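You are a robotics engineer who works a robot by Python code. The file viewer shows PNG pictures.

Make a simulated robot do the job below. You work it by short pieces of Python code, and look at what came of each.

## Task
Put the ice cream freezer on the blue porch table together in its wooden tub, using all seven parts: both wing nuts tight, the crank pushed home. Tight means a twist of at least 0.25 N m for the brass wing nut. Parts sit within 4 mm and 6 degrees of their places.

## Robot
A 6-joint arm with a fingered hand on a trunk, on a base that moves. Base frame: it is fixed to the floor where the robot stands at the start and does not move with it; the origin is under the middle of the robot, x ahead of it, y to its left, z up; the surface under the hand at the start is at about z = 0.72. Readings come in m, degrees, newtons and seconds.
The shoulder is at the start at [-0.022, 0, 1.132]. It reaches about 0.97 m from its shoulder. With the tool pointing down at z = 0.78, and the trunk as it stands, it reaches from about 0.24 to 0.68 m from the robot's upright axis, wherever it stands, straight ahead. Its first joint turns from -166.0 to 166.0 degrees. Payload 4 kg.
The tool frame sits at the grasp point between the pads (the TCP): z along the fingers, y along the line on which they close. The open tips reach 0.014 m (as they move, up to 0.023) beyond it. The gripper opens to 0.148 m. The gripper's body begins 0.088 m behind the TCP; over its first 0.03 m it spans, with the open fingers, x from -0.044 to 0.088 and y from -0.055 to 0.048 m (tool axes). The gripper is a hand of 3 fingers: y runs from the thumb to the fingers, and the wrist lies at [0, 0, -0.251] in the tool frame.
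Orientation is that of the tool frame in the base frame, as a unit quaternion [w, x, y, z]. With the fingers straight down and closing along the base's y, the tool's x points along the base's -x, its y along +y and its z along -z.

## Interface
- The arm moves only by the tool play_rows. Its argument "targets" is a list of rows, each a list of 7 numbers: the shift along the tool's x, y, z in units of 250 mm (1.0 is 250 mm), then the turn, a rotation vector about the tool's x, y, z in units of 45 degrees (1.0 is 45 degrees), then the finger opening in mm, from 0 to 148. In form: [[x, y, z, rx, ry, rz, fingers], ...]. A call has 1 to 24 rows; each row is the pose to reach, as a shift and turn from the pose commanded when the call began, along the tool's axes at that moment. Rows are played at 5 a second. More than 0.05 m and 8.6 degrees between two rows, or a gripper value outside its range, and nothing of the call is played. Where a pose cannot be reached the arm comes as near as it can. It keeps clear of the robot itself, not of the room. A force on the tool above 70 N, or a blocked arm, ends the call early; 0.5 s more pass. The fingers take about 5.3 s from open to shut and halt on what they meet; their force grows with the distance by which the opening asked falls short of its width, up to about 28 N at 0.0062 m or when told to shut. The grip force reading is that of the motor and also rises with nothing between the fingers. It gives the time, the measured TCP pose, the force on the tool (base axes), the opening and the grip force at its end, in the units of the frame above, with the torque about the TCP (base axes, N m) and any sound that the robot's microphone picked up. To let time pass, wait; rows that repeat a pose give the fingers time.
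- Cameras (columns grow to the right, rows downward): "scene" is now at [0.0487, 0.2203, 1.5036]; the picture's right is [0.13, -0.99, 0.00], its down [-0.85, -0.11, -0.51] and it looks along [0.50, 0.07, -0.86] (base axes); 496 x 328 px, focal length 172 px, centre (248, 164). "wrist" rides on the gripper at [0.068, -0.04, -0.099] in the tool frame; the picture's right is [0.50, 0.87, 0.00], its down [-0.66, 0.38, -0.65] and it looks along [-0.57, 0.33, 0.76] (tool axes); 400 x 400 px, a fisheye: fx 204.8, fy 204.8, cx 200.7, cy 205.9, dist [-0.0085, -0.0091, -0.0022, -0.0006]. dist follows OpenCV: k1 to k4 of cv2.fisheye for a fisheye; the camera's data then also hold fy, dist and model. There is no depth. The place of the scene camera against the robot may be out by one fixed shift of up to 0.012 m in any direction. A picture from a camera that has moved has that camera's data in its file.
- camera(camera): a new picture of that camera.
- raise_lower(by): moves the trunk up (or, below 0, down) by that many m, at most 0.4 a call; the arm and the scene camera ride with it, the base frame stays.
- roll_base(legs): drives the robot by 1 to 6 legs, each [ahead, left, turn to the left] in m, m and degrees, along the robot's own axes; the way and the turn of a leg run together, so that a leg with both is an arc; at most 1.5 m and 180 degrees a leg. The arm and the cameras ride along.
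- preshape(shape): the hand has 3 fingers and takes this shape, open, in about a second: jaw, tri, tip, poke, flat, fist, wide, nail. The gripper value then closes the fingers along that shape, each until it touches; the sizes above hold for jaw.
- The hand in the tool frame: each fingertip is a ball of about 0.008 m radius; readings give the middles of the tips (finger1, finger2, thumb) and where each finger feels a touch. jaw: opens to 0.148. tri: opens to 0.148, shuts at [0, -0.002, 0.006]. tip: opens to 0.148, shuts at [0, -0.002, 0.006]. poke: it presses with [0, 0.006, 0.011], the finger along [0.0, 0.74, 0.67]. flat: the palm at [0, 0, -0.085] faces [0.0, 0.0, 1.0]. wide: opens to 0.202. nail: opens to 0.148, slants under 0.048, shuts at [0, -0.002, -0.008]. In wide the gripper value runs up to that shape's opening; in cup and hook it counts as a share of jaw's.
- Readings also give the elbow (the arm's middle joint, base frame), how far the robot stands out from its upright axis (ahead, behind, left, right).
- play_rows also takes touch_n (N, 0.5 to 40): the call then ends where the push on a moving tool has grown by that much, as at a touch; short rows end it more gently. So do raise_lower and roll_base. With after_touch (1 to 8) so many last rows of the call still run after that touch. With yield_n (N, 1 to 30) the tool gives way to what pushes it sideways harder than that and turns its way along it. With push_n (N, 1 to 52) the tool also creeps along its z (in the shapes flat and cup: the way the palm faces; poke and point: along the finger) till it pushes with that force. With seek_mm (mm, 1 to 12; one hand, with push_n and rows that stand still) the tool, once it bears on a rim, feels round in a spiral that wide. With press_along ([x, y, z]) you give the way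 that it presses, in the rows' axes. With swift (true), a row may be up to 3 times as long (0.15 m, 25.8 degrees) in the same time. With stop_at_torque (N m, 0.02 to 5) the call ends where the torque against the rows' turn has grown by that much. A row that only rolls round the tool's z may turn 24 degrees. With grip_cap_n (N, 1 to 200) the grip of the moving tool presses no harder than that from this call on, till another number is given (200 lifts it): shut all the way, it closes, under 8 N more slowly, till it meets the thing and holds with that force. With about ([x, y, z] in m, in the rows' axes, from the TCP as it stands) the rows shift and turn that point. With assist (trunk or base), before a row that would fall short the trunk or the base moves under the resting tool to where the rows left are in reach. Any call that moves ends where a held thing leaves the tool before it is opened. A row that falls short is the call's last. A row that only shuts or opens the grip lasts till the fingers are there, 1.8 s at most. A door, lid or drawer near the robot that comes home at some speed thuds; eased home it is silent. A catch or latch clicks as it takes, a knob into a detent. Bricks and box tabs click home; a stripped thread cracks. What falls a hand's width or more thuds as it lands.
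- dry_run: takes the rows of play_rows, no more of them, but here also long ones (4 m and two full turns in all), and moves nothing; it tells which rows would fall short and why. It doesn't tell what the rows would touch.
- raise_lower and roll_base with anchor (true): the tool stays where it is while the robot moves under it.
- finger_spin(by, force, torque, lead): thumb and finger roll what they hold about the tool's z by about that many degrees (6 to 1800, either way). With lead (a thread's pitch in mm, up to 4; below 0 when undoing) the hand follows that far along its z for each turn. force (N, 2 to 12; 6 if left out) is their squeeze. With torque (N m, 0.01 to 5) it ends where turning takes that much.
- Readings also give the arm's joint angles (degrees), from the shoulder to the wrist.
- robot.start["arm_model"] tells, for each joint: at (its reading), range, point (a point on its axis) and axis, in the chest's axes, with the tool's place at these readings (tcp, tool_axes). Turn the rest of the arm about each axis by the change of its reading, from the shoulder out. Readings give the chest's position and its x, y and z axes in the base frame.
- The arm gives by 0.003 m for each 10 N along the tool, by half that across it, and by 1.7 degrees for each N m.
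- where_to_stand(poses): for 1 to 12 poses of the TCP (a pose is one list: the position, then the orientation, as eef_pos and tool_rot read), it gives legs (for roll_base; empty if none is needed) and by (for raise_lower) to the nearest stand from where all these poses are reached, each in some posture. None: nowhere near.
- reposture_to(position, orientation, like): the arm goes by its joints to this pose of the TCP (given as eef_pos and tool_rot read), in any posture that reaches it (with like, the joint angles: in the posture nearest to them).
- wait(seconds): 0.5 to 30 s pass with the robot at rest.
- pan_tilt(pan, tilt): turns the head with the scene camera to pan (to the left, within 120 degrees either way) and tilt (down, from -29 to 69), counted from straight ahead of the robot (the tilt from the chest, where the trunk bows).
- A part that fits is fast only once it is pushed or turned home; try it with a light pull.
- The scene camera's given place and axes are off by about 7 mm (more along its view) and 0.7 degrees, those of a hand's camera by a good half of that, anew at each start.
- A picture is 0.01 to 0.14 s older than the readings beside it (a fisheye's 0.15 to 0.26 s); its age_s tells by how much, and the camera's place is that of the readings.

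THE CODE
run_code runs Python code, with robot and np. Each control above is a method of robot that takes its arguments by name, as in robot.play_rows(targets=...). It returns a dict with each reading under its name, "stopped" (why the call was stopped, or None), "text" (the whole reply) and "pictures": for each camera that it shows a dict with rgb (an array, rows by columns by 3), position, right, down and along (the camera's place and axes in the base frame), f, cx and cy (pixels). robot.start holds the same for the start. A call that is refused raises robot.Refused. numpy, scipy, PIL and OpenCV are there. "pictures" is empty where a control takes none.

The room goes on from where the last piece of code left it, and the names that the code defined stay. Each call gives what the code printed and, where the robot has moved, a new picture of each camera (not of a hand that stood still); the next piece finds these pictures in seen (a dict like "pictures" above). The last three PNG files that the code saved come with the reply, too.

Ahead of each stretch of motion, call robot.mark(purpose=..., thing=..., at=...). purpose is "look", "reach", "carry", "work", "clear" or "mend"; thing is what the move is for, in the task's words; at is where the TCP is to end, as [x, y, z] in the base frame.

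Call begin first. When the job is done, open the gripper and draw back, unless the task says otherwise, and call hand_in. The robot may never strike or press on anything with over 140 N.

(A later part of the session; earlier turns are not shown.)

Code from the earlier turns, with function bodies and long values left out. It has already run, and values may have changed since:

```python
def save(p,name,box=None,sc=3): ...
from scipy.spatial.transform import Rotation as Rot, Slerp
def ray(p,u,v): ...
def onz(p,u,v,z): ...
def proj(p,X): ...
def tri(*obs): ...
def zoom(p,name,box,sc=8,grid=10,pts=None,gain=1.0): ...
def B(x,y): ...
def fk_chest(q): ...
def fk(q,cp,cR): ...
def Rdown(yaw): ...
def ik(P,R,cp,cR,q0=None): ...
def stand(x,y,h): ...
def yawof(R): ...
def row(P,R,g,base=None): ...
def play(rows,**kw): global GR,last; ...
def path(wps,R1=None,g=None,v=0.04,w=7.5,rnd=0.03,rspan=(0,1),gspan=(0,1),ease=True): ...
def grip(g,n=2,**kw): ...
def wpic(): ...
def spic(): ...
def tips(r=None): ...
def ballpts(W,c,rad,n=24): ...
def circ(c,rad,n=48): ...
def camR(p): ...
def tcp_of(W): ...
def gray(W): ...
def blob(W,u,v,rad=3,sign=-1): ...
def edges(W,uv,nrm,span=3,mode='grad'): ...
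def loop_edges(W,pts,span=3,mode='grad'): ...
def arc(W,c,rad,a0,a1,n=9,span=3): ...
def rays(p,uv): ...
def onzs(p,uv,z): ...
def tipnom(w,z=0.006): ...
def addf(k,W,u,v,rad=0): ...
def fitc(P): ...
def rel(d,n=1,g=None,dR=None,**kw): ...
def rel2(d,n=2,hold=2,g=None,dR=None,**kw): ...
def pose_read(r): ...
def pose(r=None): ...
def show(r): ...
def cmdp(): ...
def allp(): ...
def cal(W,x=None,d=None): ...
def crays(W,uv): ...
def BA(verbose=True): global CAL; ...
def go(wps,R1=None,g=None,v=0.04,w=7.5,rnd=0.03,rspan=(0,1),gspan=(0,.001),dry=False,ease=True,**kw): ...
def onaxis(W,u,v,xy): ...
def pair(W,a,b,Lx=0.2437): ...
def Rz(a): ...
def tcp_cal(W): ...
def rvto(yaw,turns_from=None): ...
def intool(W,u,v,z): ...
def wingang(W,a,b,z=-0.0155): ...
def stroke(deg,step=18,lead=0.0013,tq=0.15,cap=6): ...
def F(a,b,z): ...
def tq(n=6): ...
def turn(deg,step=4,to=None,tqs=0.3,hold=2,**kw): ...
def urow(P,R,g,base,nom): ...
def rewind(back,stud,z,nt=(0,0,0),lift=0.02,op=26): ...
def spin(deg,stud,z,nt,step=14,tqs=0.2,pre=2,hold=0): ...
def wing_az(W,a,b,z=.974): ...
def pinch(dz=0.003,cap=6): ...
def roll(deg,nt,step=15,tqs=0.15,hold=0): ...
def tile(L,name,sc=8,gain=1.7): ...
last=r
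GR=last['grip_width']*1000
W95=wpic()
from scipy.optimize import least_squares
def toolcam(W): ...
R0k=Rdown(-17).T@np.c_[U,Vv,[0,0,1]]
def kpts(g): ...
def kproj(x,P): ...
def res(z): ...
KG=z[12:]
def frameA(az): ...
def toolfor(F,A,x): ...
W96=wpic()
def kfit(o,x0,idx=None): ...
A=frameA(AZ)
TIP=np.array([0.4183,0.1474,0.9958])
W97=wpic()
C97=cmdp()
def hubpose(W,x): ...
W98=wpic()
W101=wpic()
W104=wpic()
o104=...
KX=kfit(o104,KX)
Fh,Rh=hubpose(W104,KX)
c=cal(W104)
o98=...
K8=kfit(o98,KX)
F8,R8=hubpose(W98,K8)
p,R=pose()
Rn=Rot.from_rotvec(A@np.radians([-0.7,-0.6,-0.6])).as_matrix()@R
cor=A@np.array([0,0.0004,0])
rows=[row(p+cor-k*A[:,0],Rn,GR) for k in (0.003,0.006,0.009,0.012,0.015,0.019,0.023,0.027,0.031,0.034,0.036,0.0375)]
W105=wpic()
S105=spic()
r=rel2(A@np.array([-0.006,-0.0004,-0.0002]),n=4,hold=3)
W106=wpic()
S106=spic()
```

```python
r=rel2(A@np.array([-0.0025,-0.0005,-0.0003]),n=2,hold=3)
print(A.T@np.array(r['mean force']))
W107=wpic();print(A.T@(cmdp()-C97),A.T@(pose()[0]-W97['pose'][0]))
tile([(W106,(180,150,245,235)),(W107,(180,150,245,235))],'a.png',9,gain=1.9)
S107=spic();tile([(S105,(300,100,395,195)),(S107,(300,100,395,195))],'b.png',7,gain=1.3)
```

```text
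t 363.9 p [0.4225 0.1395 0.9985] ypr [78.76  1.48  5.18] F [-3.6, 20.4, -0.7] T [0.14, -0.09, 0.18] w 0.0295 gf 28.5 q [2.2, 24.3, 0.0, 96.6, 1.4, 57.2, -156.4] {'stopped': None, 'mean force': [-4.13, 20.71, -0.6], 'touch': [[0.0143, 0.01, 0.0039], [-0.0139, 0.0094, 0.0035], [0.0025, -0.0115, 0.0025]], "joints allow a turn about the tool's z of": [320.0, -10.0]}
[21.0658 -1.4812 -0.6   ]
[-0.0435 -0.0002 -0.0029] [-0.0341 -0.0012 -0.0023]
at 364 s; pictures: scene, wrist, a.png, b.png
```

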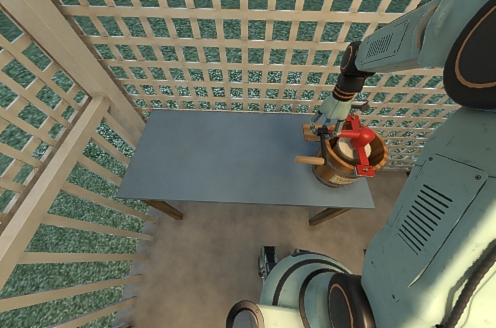

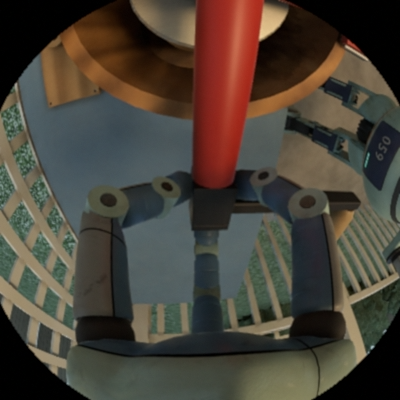

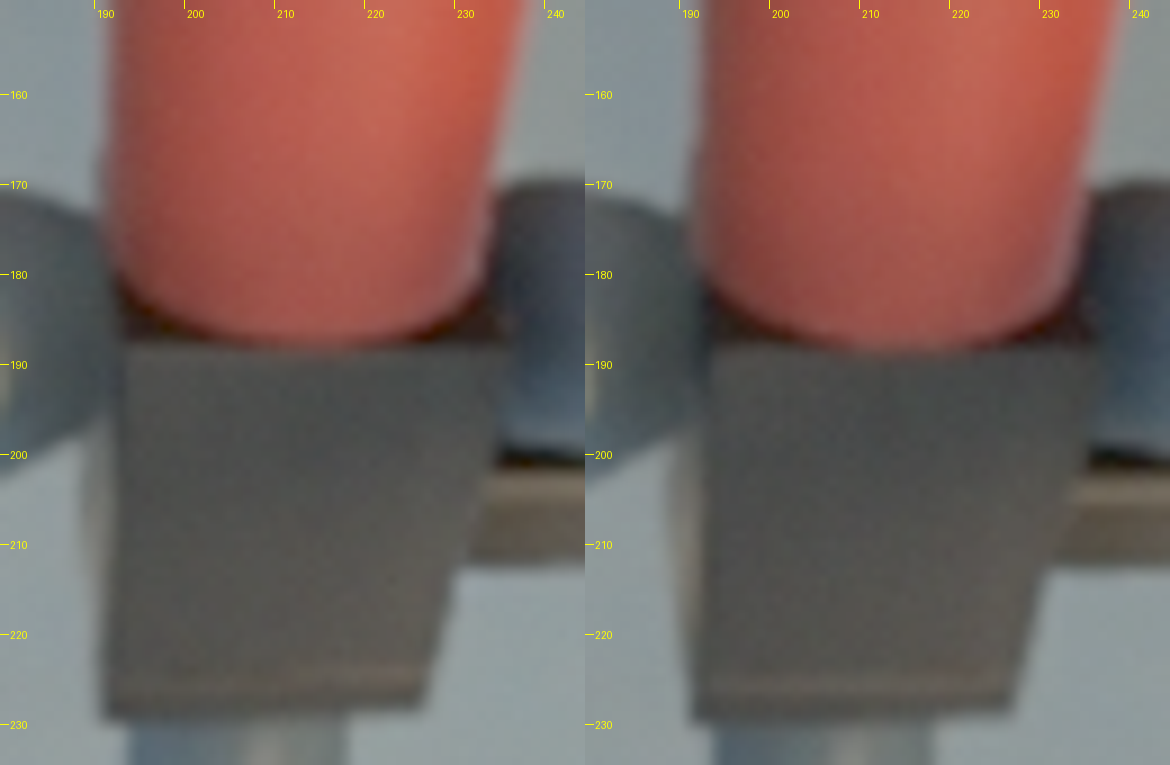

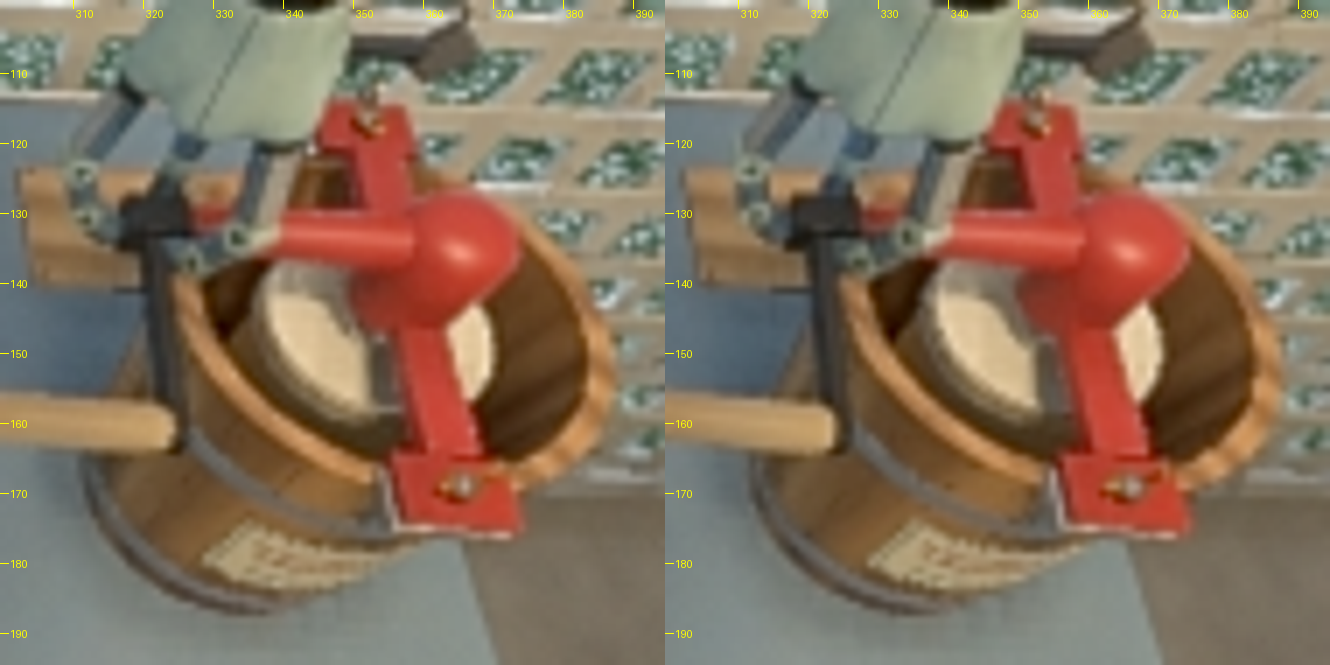

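```python
r=rel2(A@np.array([0.0125,0.0008,0.0004]),n=6,hold=3)
print(A.T@np.array(r['mean force']))
W108=wpic();print(A.T@(cmdp()-C97),A.T@(pose()[0]-W97['pose'][0]))
tile([(W107,(180,150,245,235)),(W108,(180,150,245,235))],'a.png',9,gain=1.9)
S108=spic();tile([(S105,(300,100,395,195)),(S108,(300,100,395,195))],'b.png',7,gain=1.3)
```

```text
t 365.8 p [0.4215 0.1419 0.9979] ypr [78.69  1.88  4.98] F [2.6, -1.6, -0.1] T [-0.01, -0.14, 0.08] w 0.0302 gf 28.1 q [1.3, 24.2, 0.0, 96.9, 0.7, 57.0, -155.0] {'stopped': None, 'mean force': [2.72, -1.14, -0.6], 'touch': [[0.0151, 0.0091, 0.0049], [-0.0118, 0.0072, 0.0039], [0.0024, -0.0134, 0.0043]], "joints allow a turn about the tool's z of": [320.0, -10.0]}
[-1.8173 -2.3228 -0.6   ]
[-0.0306  0.0014 -0.0027] [-0.0316 -0.0008 -0.0029]
at 366 s; pictures: scene, wrist, a.png, b.png
```

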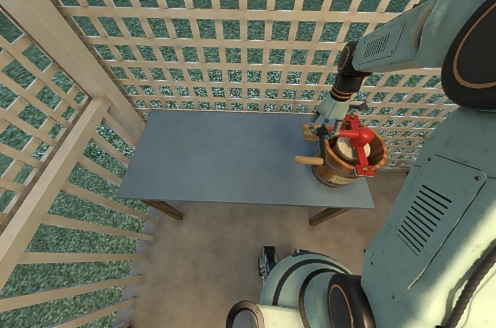

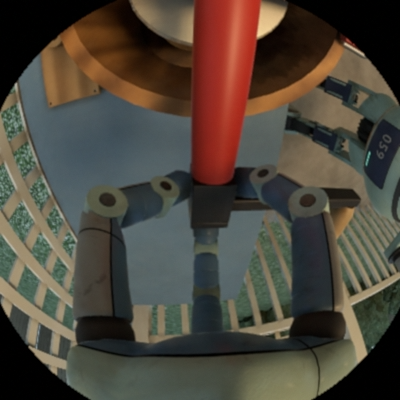

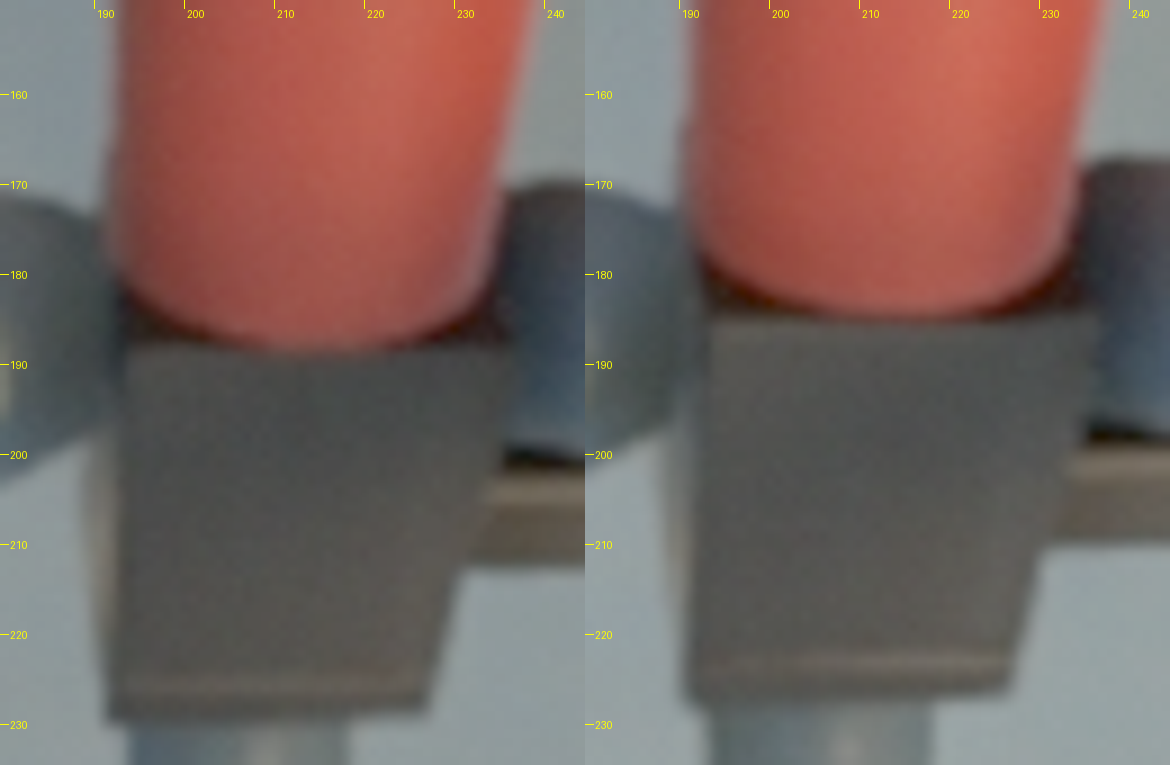

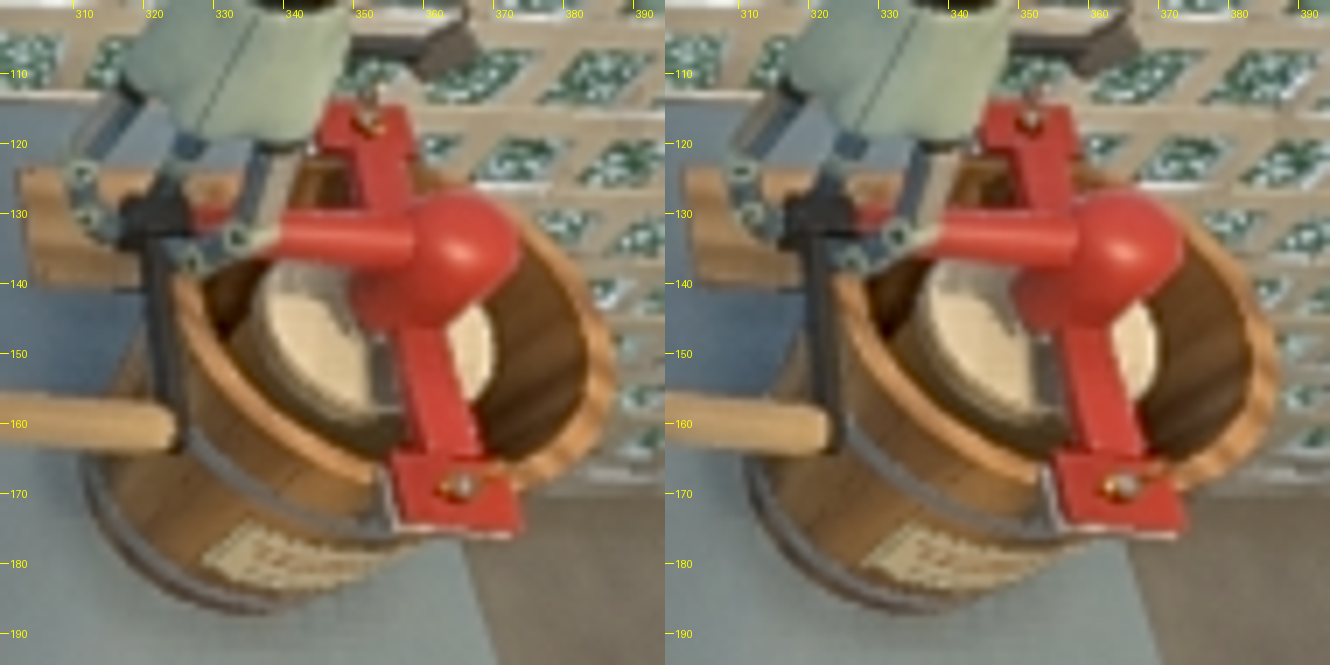

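```python
r=rel2(A@np.array([0.0013,-0.0005,0]),n=2,hold=3)
print(A.T@np.array(r['mean force']))
W109=wpic();print(A.T@(cmdp()-C97),A.T@(pose()[0]-W97['pose'][0]))
tile([(W108,(180,150,245,235)),(W109,(180,150,245,235))],'a.png',9,gain=1.9)
def cross(y,x0):
    lo,hi=y[:2].mean(),y[-2:].mean();return x0+np.sum((y-hi)/(lo-hi))-0.5
for n in range(99,110):
    if n==104: continue
    a=globals()['W%d'%n]['rgb'].astype(float)
    t=cross((a[...,0]-a[...,2])[177:193,210:218].mean(1),177)
    b=cross(a[223:234,220:224].mean((1,2)),223)
    print(n,round(t,2),round(b,2),round(b-t,2))
```

```text
t 366.9 p [0.4213 0.1441 0.9982] ypr [78.58  1.95  5.05] F [0.8, -2.4, 0.4] T [-0.02, -0.13, 0.06] w 0.0302 gf 28.4 q [1.1, 24.3, 0.0, 96.8, 0.7, 57.1, -154.8] {'stopped': None, 'mean force': [0.88, -2.43, -0.13], 'touch': [[0.0146, 0.009, 0.0058], [-0.0125, 0.0078, 0.0034], [0.0025, -0.0136, 0.0038]], "joints allow a turn about the tool's z of": [320.0, -10.0]}
[-2.5761 -0.2076 -0.13  ]
[-0.0299  0.0007 -0.0028] [-0.0294 -0.0012 -0.0026]
99 184.17 228.02 43.86
100 185.07 228.15 43.08
101 185.61 228.37 42.76
102 183.2 226.2 43.0
103 180.9 226.19 45.29
105 184.11 227.15 43.04
106 187.25 229.36 42.11
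107 187.41 229.38 41.97
108 184.28 227.93 43.64
109 182.03 228.03 46.0
at 367 s; pictures: scene, wrist, a.png
```

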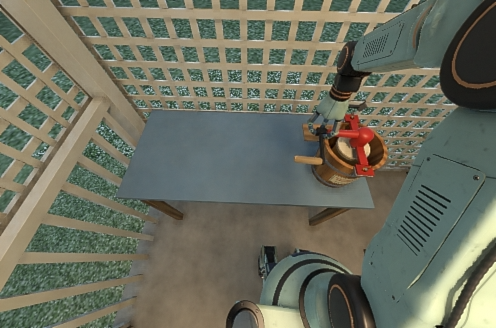

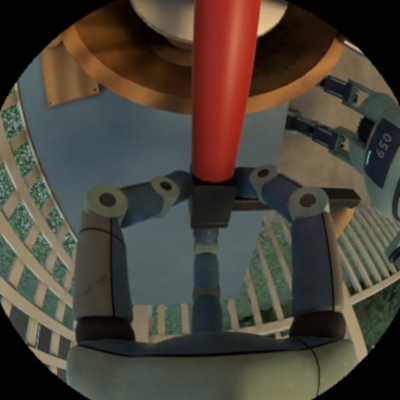

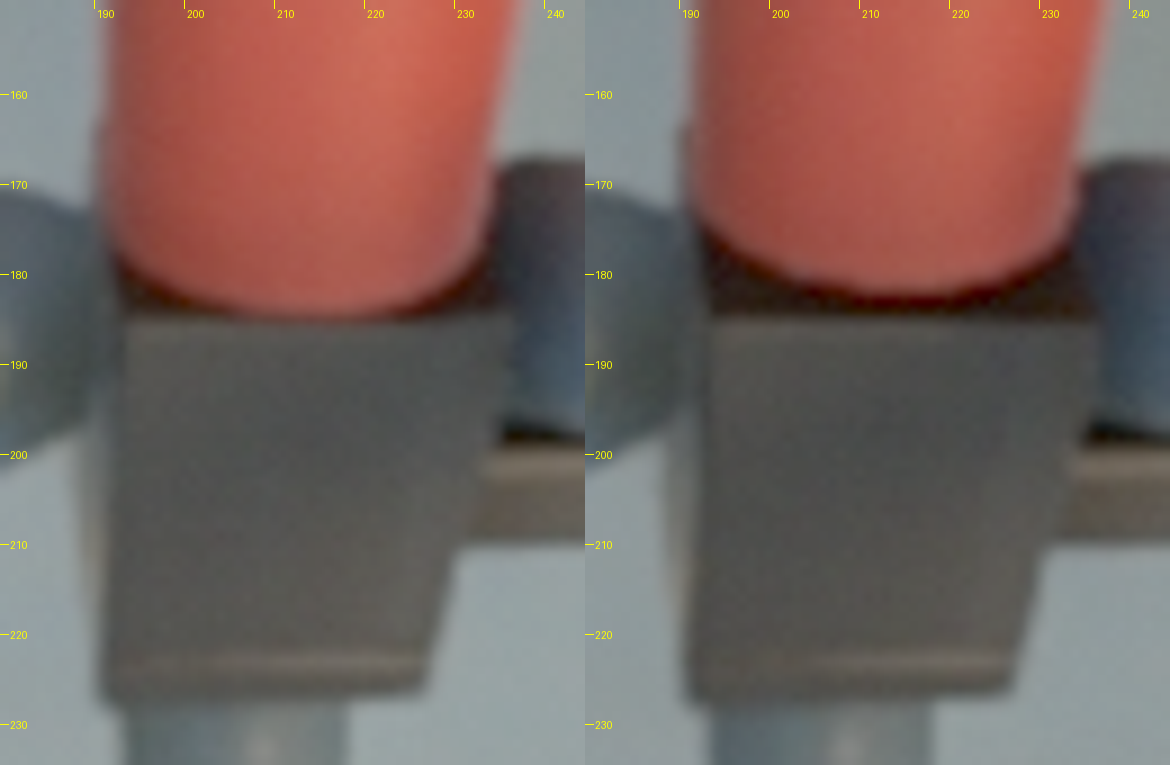

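```python
from scipy.ndimage import map_coordinates, gaussian_filter
def efit(W,x0,it=4):
    img=W['rgb'].astype(float);P=kpts(KG);L,ua,La,ha,ta=KG;h=.012
    E=[]
    def seg(a,b,n,t0=.1,t1=.9):
        a=np.array(a);b=np.array(b)
        for t in np.linspace(t0,t1,n): E.append((a+(b-a)*t,(b-a)/np.linalg.norm(b-a)))
    seg(P[4],P[5],8);seg(P[1],P[5],4,.65,.92);seg(P[0],P[4],3,.8,.95)
    seg([ua,0.112,-ha],P[6],6);seg(P[6],P[7],6,.2,.8);seg([ua+ta,0.016,ha],[ua+ta,0.03,ha],5)
    X=np.array([e[0] for e in E]);D=np.array([e[1] for e in E]);x=x0.copy()
    for i in range(it):
        q=kproj(x,X);t=kproj(x,X+1e-4*D)-q;t/=np.linalg.norm(t,axis=1)[:,None];n=np.c_[-t[:,1],t[:,0]]
        rng=4 if i<2 else 2;s=np.arange(-rng-1,rng+1.01,.1);O=[]
        for qq,nn,tt in zip(q,n,t):
            pr=np.mean([np.stack([map_coordinates(img[...,c],[qq[1]+s*nn[1]+k*tt[1],qq[0]+s*nn[0]+k*tt[0]],order=1) for c in range(3)],1) for k in(-1,0,1)],0)
            g=np.linalg.norm(pr[20:]-pr[:-20],axis=1);j=g.argmax();m=(np.abs(np.arange(len(g))-j)<12);w=np.maximum(g-0.6*g[j],0)*m
            O.append(qq+nn*(w@s[10:-10])/w.sum())
        O=np.array(O)
        f=lambda y:np.r_[((kproj(y,X)-O)*n).sum(1),(y[2]-x0[2])/0.0007,np.degrees(y[4]-x0[4])/0.7]
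        so=least_squares(f,x,x_scale=.01,loss='soft_l1',f_scale=.4);x=so.x
    return x,np.median(np.abs(so.fun))
for n in range(97,110):
    W=globals()['W%d'%n];x,e=efit(W,KX);p,R=W['pose']
    Fh=p+R@R0k@x[:3];Rh=R@R0k@Rot.from_rotvec(x[3:]).as_matrix()
    print(n,np.round(np.degrees(x[3:]),2),'world roll,pitch,yaw',np.round(np.degrees(Rot.from_matrix(A.T@Rh).as_rotvec()),2),np.round(A.T@(Fh-TIP)*1000,1),round(e,2))
```

```text
97 [-5.89  0.63 -3.23] world roll,pitch,yaw [ 0.39  0.77 -0.17] [9.  1.  0.4] 0.14
98 [-5.73  0.66 -3.57] world roll,pitch,yaw [ 0.21  0.91 -0.02] [-4.9  0.2 -1.8] 0.16
99 [-5.12  0.61 -3.63] world roll,pitch,yaw [ 0.77  0.78 -0.06] [-23.4   0.1  -1.7] 0.14
100 [-5.32  0.63 -3.35] world roll,pitch,yaw [0.58 0.7  0.23] [-23.4   0.6  -2. ] 0.15
101 [-4.74  0.63 -3.3 ] world roll,pitch,yaw [1.13 0.66 0.39] [-22.7   0.7  -1.7] 0.1
102 [-5.54  0.6  -2.49] world roll,pitch,yaw [0.45 0.79 0.96] [-22.5   0.7  -1.5] 0.16
103 [-5.56  0.61 -1.69] world roll,pitch,yaw [0.36 0.7  1.86] [-20.7   0.7  -1.8] 0.15
104 [-5.06  0.64 -2.09] world roll,pitch,yaw [0.89 0.82 1.51] [11.9 -0.4 -0.9] 0.15
105 [-4.96  0.68 -2.6 ] world roll,pitch,yaw [ 0.23 -0.21  0.58] [-23.4   0.6  -1.8] 0.12
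106 [-5.46  0.62 -3.74] world roll,pitch,yaw [-0.2  -0.43 -0.36] [-22.6   1.   -2.2] 0.12
107 [-5.77  0.6  -3.93] world roll,pitch,yaw [-0.49 -0.54 -0.58] [-22.6   1.   -2. ] 0.15
108 [-6.33  0.59 -3.77] world roll,pitch,yaw [-1.05 -0.13 -0.47] [-22.2   0.6  -2.7] 0.17
109 [-6.43  0.57 -3.79] world roll,pitch,yaw [-1.06 -0.12 -0.6 ] [-20.    0.3  -2.3] 0.2
at 367 s; pictures: none, as the robot has not moved
```

```python
p,R=pose()
robot.mark(purpose="work",thing="crank",at=[float(x) for x in p+0.032*A[:,0]])
r=rel2(A@np.array([0.0015,0.0002,0.0007]),n=2,hold=4,dR=Rot.from_rotvec(A@np.radians([0.9,0.2,1.0])).as_matrix())
print(A.T@np.array(r['mean force']),A.T@np.array(r['ft_torque']))
W110=wpic();print(A.T@(cmdp()-C97),A.T@(pose()[0]-W97['pose'][0]))
def rep(W):
    x,e=efit(W,KX);p,R=W['pose']
    Fh=p+R@R0k@x[:3];Rh=R@R0k@Rot.from_rotvec(x[3:]).as_matrix()
    print(np.round(np.degrees(x[3:]),2),'world roll,pitch,yaw',np.round(np.degrees(Rot.from_matrix(A.T@Rh).as_rotvec()),2),np.round(A.T@(Fh-TIP)*1000,1),round(e,2));return x
rep(W110)
tile([(W109,(180,150,245,235)),(W110,(180,150,245,235))],'a.png',9,gain=1.9)
```

```text
t 368.2 p [0.4211 0.1457 0.9978] ypr [79.76  2.56  5.63] F [1.2, -1.7, -4.2] T [0.02, -0.16, 0.06] w 0.0302 gf 27.6 q [0.7, 24.7, 0.0, 96.0, 0.1, 58.2, -155.1] {'stopped': None, 'mean force': [1.49, -1.17, -2.93], 'touch': [[0.0149, 0.0091, 0.0048], [-0.0137, 0.0064, 0.0041], [0.0014, -0.0134, 0.0044]], "joints allow a turn about the tool's z of": [320.0, -10.0]}
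[-1.5217 -1.1285 -2.93  ] [-0.1596  0.0229  0.06  ]
[-0.028   0.0004 -0.0018] [-0.0278 -0.0015 -0.003 ]
[-0.87  0.55 -2.07] world roll,pitch,yaw [5.29 0.27 2.29] [-18.4  -0.5  -2.6] 0.26
at 368 s; pictures: scene, wrist, a.png
```

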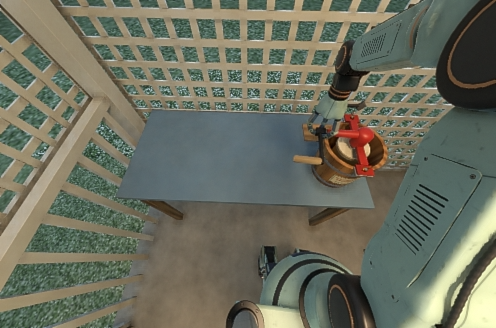

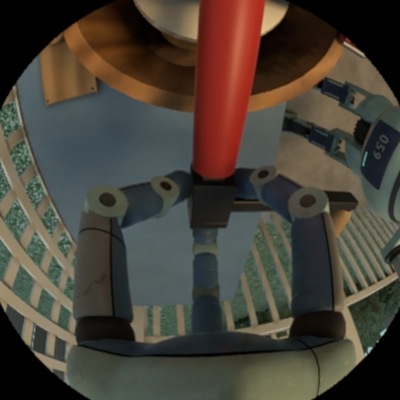

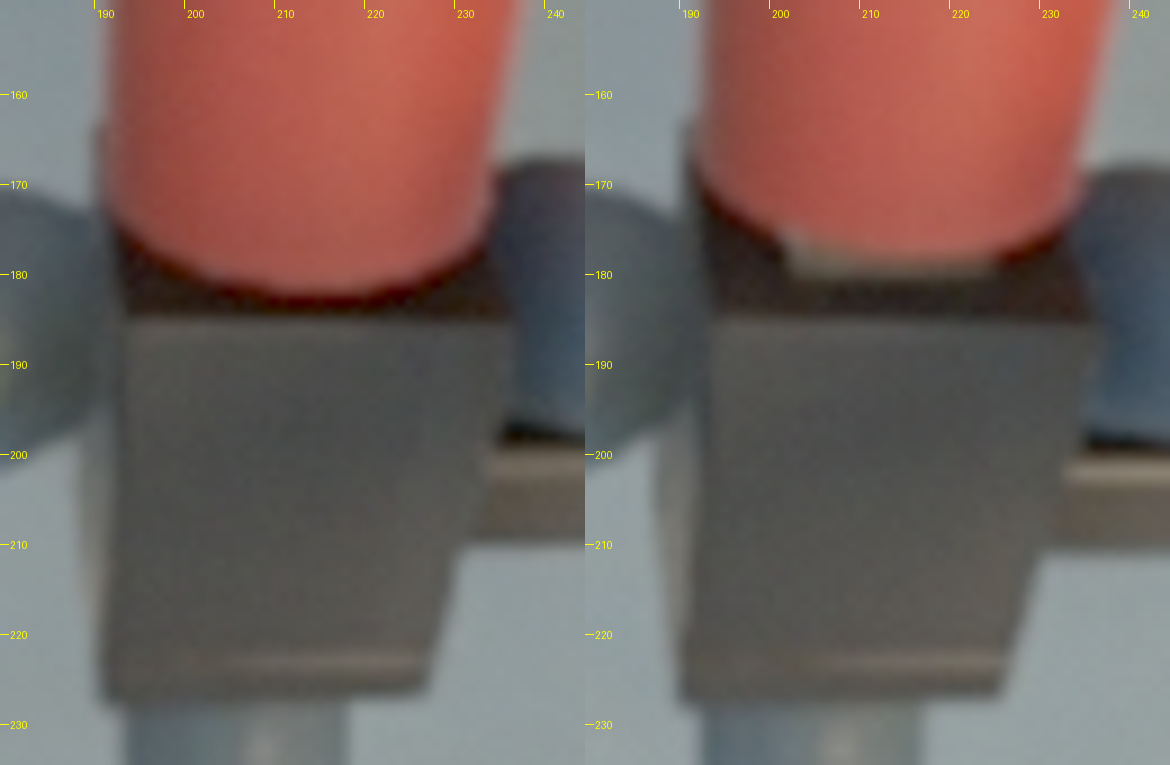

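```python
KX=rep(W109)
tile([(W109,(320,175,380,235)),(W110,(320,175,380,235))],'a.png',9,gain=1.9)
KX=KX.copy();KX[3]-=np.radians(0.6);KX[5]-=np.radians(0.9)
KX=rep(W110)
```

```text
[-6.43  0.57 -3.79] world roll,pitch,yaw [-1.06 -0.12 -0.6 ] [-20.    0.3  -2.3] 0.2
[-6.56  0.72 -5.53] world roll,pitch,yaw [-0.4   0.41 -1.18] [-18.4   0.2  -2.5] 0.17
at 368 s; pictures: a.png
```

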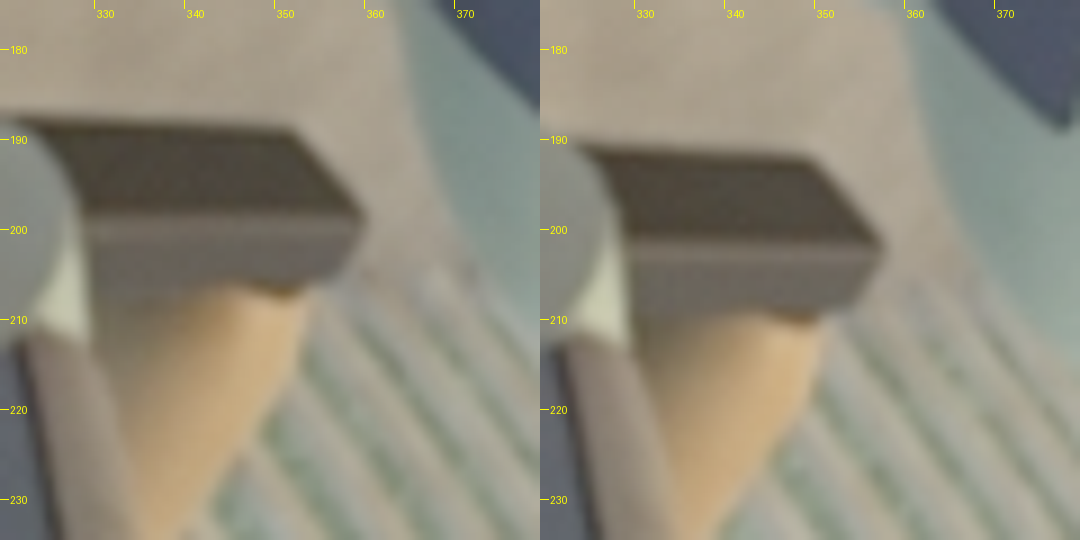

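```python
p,R=pose()
ks=(0.003,0.008,0.014,0.020,0.026,0.029,0.031,0.031,0.031)
r=play([row(p+A@np.array([k,0,-0.0003]),Rz(min(1,k/0.02)*1.5)@R,GR) for k in ks])
print(A.T@np.array(r['mean force']),A.T@np.array(r['ft_torque']))
W111=wpic();print(A.T@(cmdp()-C97),A.T@(pose()[0]-W97['pose'][0]))
tile([(W104,(180,110,245,235)),(W111,(180,110,245,235))],'a.png',8,gain=1.9)
tile([(W111,(180,155,240,235)),(W111,(320,175,380,235))],'b.png',10,gain=2)
x=rep(W111)
```

```text
t 370.1 p [0.4114 0.1756 0.9979] ypr [81.29  2.4   5.51] F [-0.7, 0.1, -2.3] T [-0.03, -0.21, -0.03] w 0.031 gf 28.1 q [-2.9, 24.6, 0.0, 96.2, -0.1, 58.0, -152.9] {'stopped': None, 'mean force': [-0.28, -0.22, -2.17], 'touch': [[0.0134, 0.0121, 0.0035], [-0.0134, 0.0063, 0.0043], [0.0006, -0.0115, 0.0033]], "joints allow a turn about the tool's z of": [320.0, -20.0]}
[-0.1383  0.3281 -2.17  ] [-0.1946  0.0844 -0.03  ]
[ 0.0029  0.0007 -0.0017] [ 0.0036  0.     -0.0029]
[-1.03  0.95 -2.57] world roll,pitch,yaw [4.93 0.67 3.35] [14.2  0.9 -2.5] 0.49
at 370 s; pictures: scene, wrist, a.png, b.png
```

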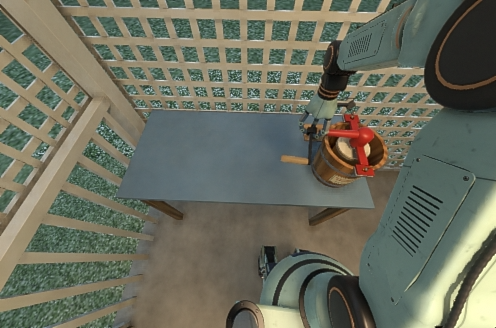

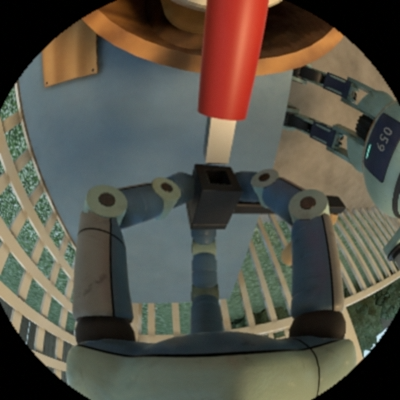

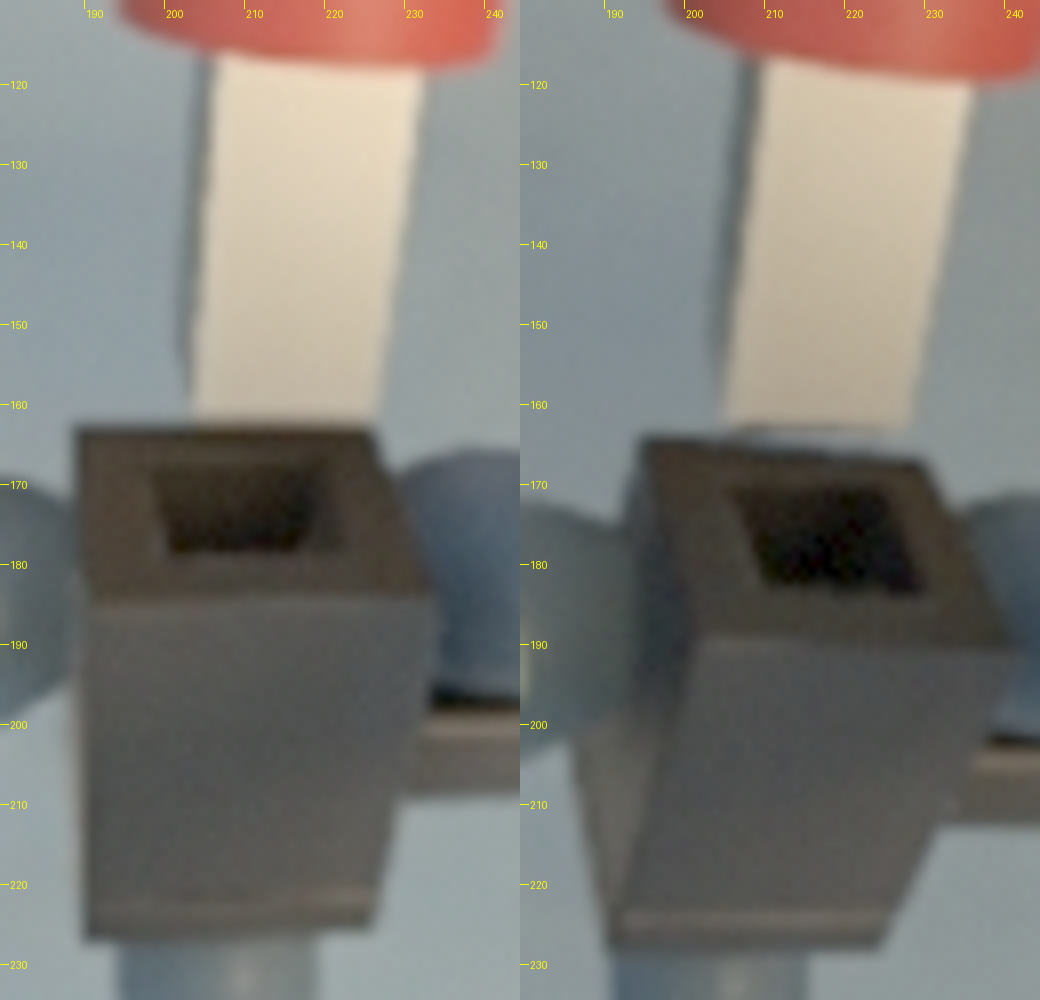

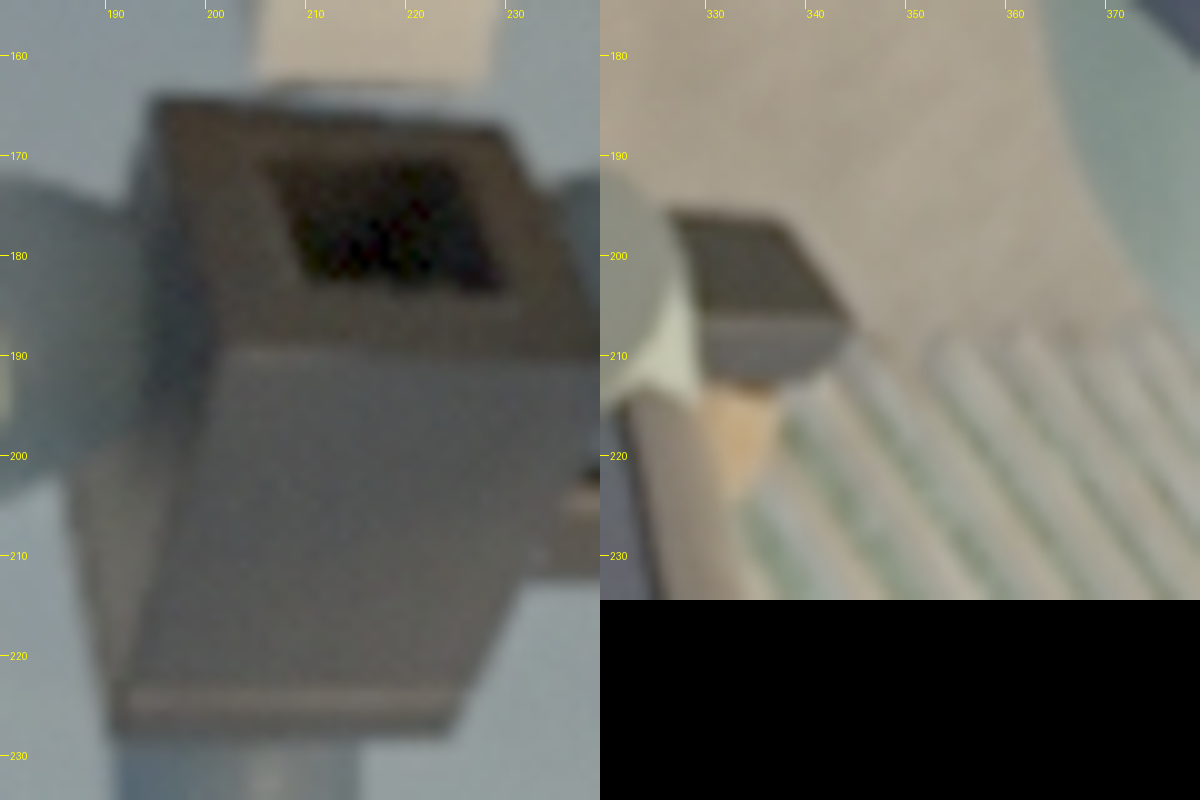

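```python
o111=np.array([(201.3,189.0),(242.2,190.5),(194.3,163.8),(230.2,166.9),(190.7,228.3),(224.5,228.0),(337.5,196.3),(345.3,206.7),(341.0,212.0)])
KX=kfit(o111,KX);K111=KX.copy()
rep(W111)
W112=wpic();rep(W112)
tile([(W112,(180,155,250,235)),(W112,(320,175,380,235))],'b.png',9,gain=2)
print(last['fingertips'])
```

```text
[ 0.2 -0.2 -0.3  0.4  0.  -0.1 -0.3 -0.1 -0.3  0.   0.6 -0.1  0.2 -0.
  0.1 -0.3 -0.3  0.4]
[-0.015   0.0064 -0.0039] [-10.975    4.432  -11.9179]
[-10.82   4.53 -11.36] world roll,pitch,yaw [-5.02  4.19 -5.29] [14.4  3.8 -1.3] 0.21
[-10.85   4.53 -11.36] world roll,pitch,yaw [-5.05  4.19 -5.29] [14.4  3.8 -1.3] 0.21
[[0.015, 0.0139, 0.0059], [-0.0176, 0.0084, 0.0043], [-0.0006, -0.0156, 0.002]]
at 370 s; pictures: b.png
```

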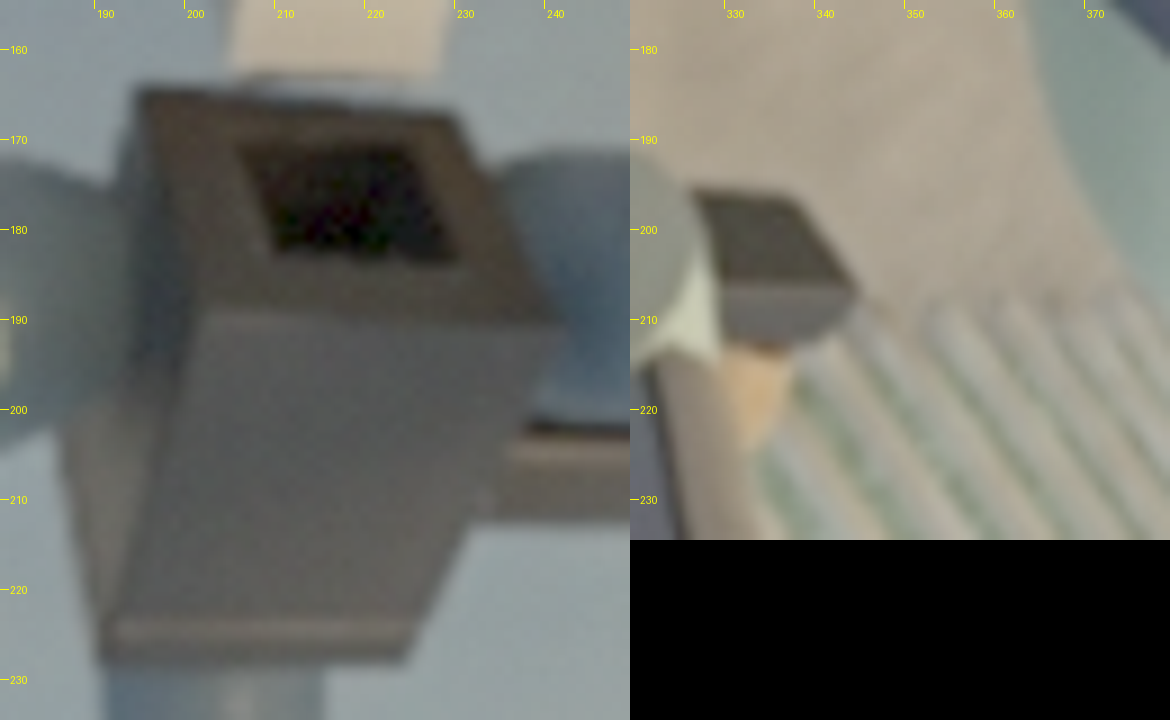

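```python
KX=rep(W112)
Ag=A@Rot.from_rotvec(np.radians([0.2,0.2,0.4])).as_matrix()
P3,R3=toolfor(TIP+A@np.array([0.009,0.0005,-0.0019]),Ag,KX);print(P3,yawof(R3))
p,R=pose()
print(robot.dry_run(targets=[[float(x) for x in row(P3-k*A[:,0],R3,GR)] for k in (0,0.015,0.033,0.045)])['text'])
print([ (j['at'],j['range']) for j in robot.start['arm_model']['joints']] if 'joints' in robot.start['arm_model'] else robot.start['arm_model'])
```

```text
[-10.85   4.53 -11.36] world roll,pitch,yaw [-5.05  4.19 -5.29] [14.4  3.8 -1.3] 0.21
[0.4148 0.1711 0.998 ] [87.14  0.58 11.86]
every row is in reach
fingertips at the last pose, as now bent (base frame): [[0.412, 0.113, 0.997], [0.419, 0.147, 0.996], [0.442, 0.127, 0.993]]
{'at': [-44.04, 10.56, 0.0, 107.2, -5.95, 57.19, -42.95], 'range': [[-164.0, 164.0], [-84.0, 118.0], [0.0, 0.0], [2.0, 147.0], [-164.0, 164.0], [-115.0, 115.0], [-172.0, 172.0]], 'point': [[0.03, 0.0, -0.1675], [0.03, 0.0, 0.0], [0.0448, 0.0143, 0.1104], [0.1062, 0.0737, 0.3611], [0.1893, 0.154, 0.3432], [0.3388, 0.2986, 0.2338], [0.3476, 0.2986, 0.1643]], 'axis': [[0.0, 0.0, -1.0], [-0.6951, 0.7189, 0.0], [0.0, 0.0, 0.0], [-0.6951, 0.7189, 0.0], [0.6362, 0.6151, -0.4658], [-0.7261, 0.6814, -0.0918], [0.1255, 0.0, -0.9921]], 'slides': [False, False, False, False, False, False, False], 'tcp': [0.3702, 0.2986, -0.0149], 'tool_axes': [[-0.9921, 0.0001, -0.1255], [0.0001, 1.0, 0.0001], [0.1255, 0.0, -0.9921]]}
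at 370 s; pictures: scene, wrist
```

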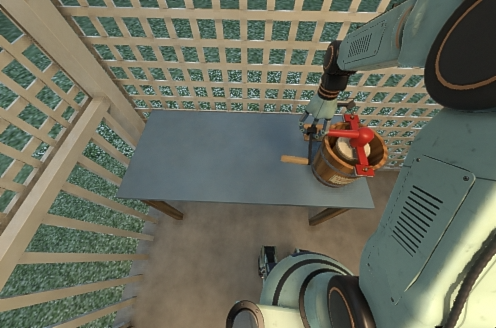

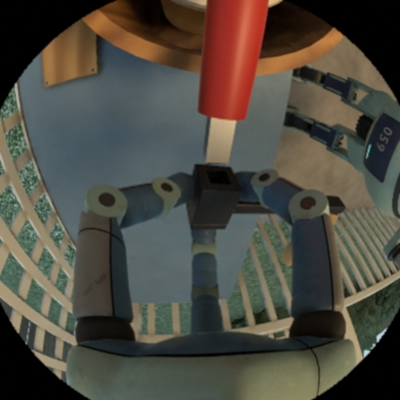

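```python
robot.mark(purpose="mend",thing="crank",at=[float(x) for x in P3])
p,R=pose();rv=Rot.from_matrix(R3@R.T).as_rotvec()
ss=[0.5-0.5*np.cos(np.pi*(i+1)/8) for i in range(8)]+[1,1]
r=play([row(p+(P3-p)*s,Rot.from_rotvec(rv*s).as_matrix()@R,GR) for s in ss])
print(A.T@np.array(r['mean force']),A.T@np.array(r['ft_torque']))
W113=wpic();x=rep(W113)
tile([(W104,(180,110,250,235)),(W113,(180,110,250,235))],'a.png',8,gain=1.9)
tile([(W113,(180,155,250,235)),(W113,(320,175,380,235))],'b.png',10,gain=2)
```

```text
t 372.3 p [0.4155 0.1727 0.9981] ypr [86.78  0.67 11.98] F [0.4, -0.6, -2.5] T [0.01, -0.16, -0.02] w 0.031 gf 28.1 q [-0.8, 28.4, 0.0, 90.1, 3.5, 65.8, -162.4] {'stopped': None, 'mean force': [0.24, 0.3, -2.39], 'touch': [[0.0154, 0.0102, 0.0045], [-0.0121, 0.0083, 0.0037], [0.0023, -0.0121, 0.0033]], "joints allow a turn about the tool's z of": [330.0, -10.0]}
[ 0.226  -0.3107 -2.39  ] [-0.157   0.0326 -0.02  ]
[-14.81   4.33 -13.23] world roll,pitch,yaw [-3.51 -0.15 -2.  ] [ 8.4  0.6 -1.3] 0.48
at 372 s; pictures: scene, wrist, a.png, b.png
```

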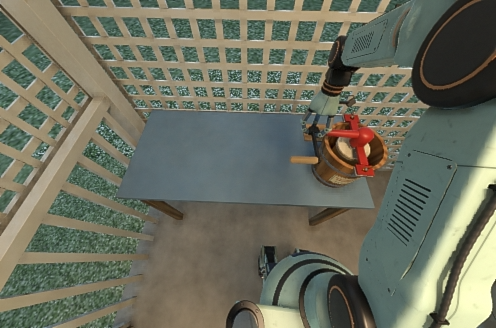

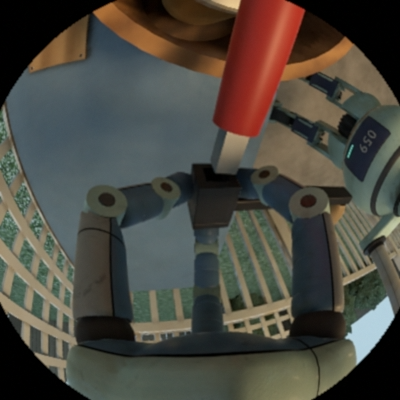

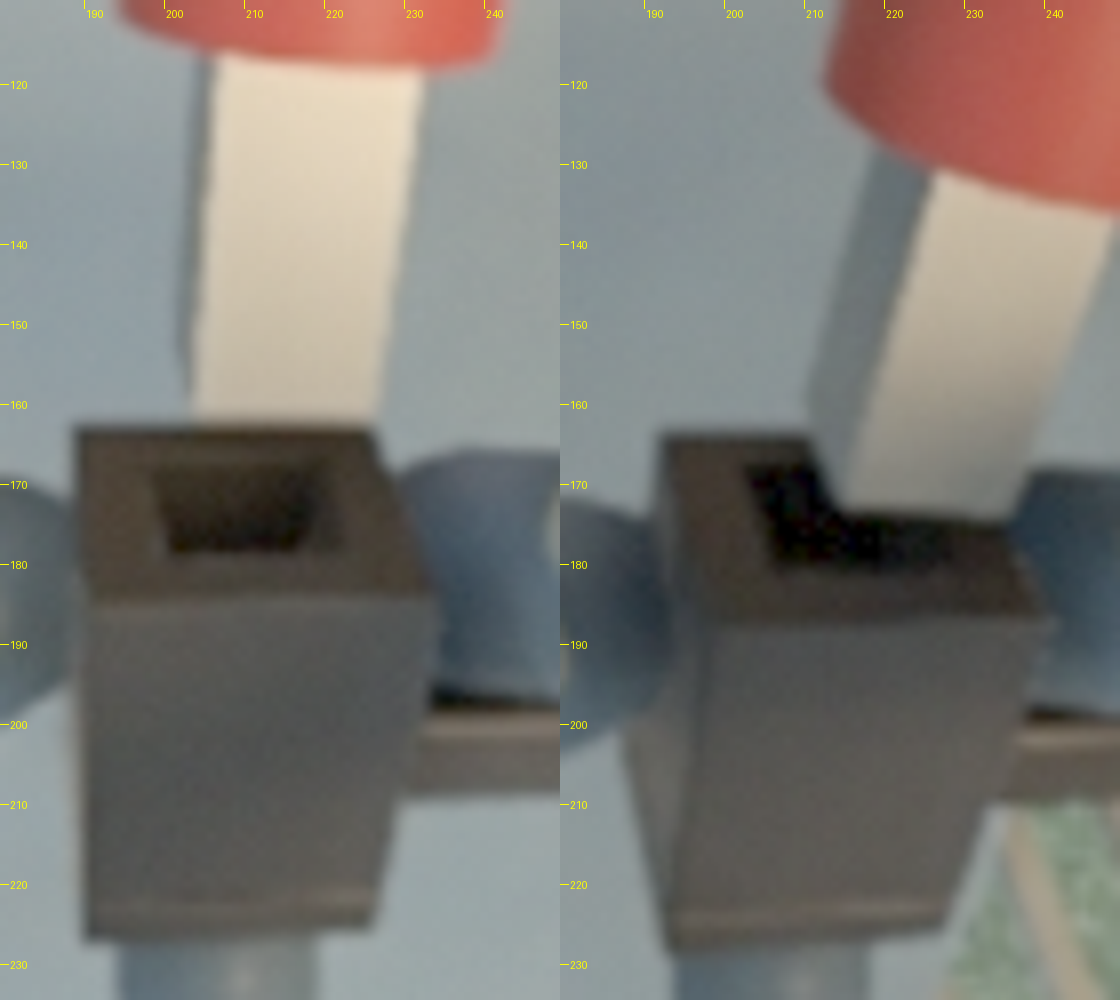

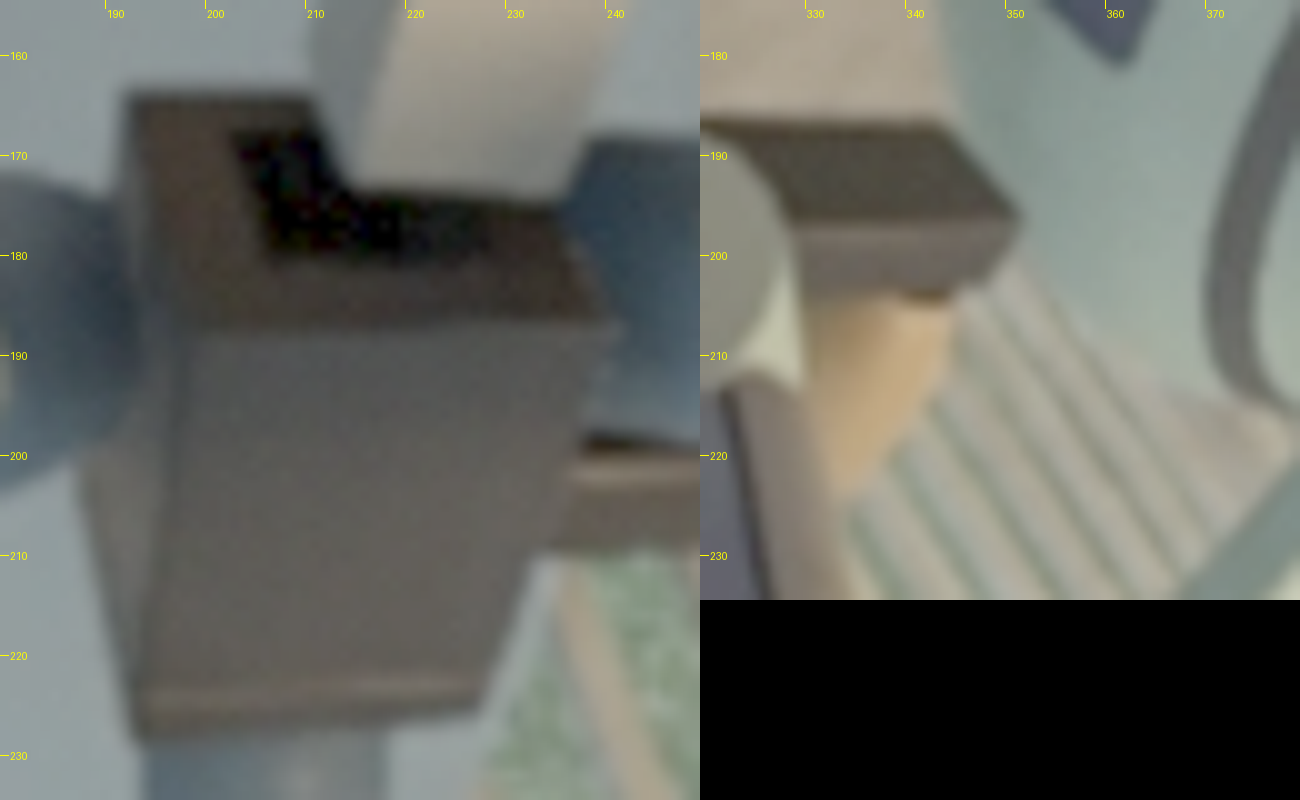

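```python
o113=np.array([(198.3,188.0),(241.5,186.3),(191.7,163.5),(193.0,229.0),(227.7,225.7),(343.8,186.7),(351.8,196.0),(348.0,202.7)])
KX=kfit(o113,KX,[0,1,2,4,5,6,7,8]);KX=rep(W113)
def rel_shaft(W,x,pxs):
    Fh,Rh=hubpose(W,x)
    for px in pxs: print(px,np.round(1000*A.T@(onz(cal(W),*px,1.0008+tcp_cal(W)[0][2]-W['pose'][0][2])-Fh),1))
rel_shaft(W113,KX,[(213.8,173),(235.7,174.6),(226.3,132),(249,138)])
rel_shaft(W104,efit(W104,kfit(o104,KX))[0],[(203.4,161),(226.9,161)])
for W in (W95,W96,W97,W104,W112,W113):
    R=W['pose'][1];print(np.round(np.degrees(np.arcsin((R@R0k).T@[0,0,-1])[:2]),1))
```

```text
[ 0.6 -0.4 -0.6  0.6 -0.1 -0.1 -0.4 -0.3  0.5  0.5 -0.2 -0.3  0.3  0.1
 -0.1 -0. ]
[-0.0169  0.0051 -0.0033] [-11.2385   3.2558  -6.9925]
[-10.91   3.4   -6.57] world roll,pitch,yaw [ 0.24 -1.36  4.69] [ 8.6 -2.1 -1.7] 0.19
(213.8, 173) [-6.4 -3.4  6.7]
(235.7, 174.6) [-6.4  9.7  6.7]
(226.3, 132) [-30.9  -3.2   6.7]
(249, 138) [-29.6   9.6   6.7]
[-0.  -0.3 -0.4  0.4 -0.1 -0.  -0.1 -0.3  0.1 -0.1  0.6  0.2  0.2  0.2
  0.3 -0.2 -0.6  0.1]
[-0.0174  0.002  -0.0048] [-5.0339  0.4698 -2.4493]
(203.4, 161) [-11.6  -4.9   5.9]
(226.9, 161) [-11.8   7.9   5.9]
[-0.1 -0.4]
[-0.8 -6.6]
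[-0.  -6.3]
[ 0. -6.]
[-0.7 -6. ]
[ -5.4 -10.7]
at 372 s; pictures: none, as the robot has not moved
```

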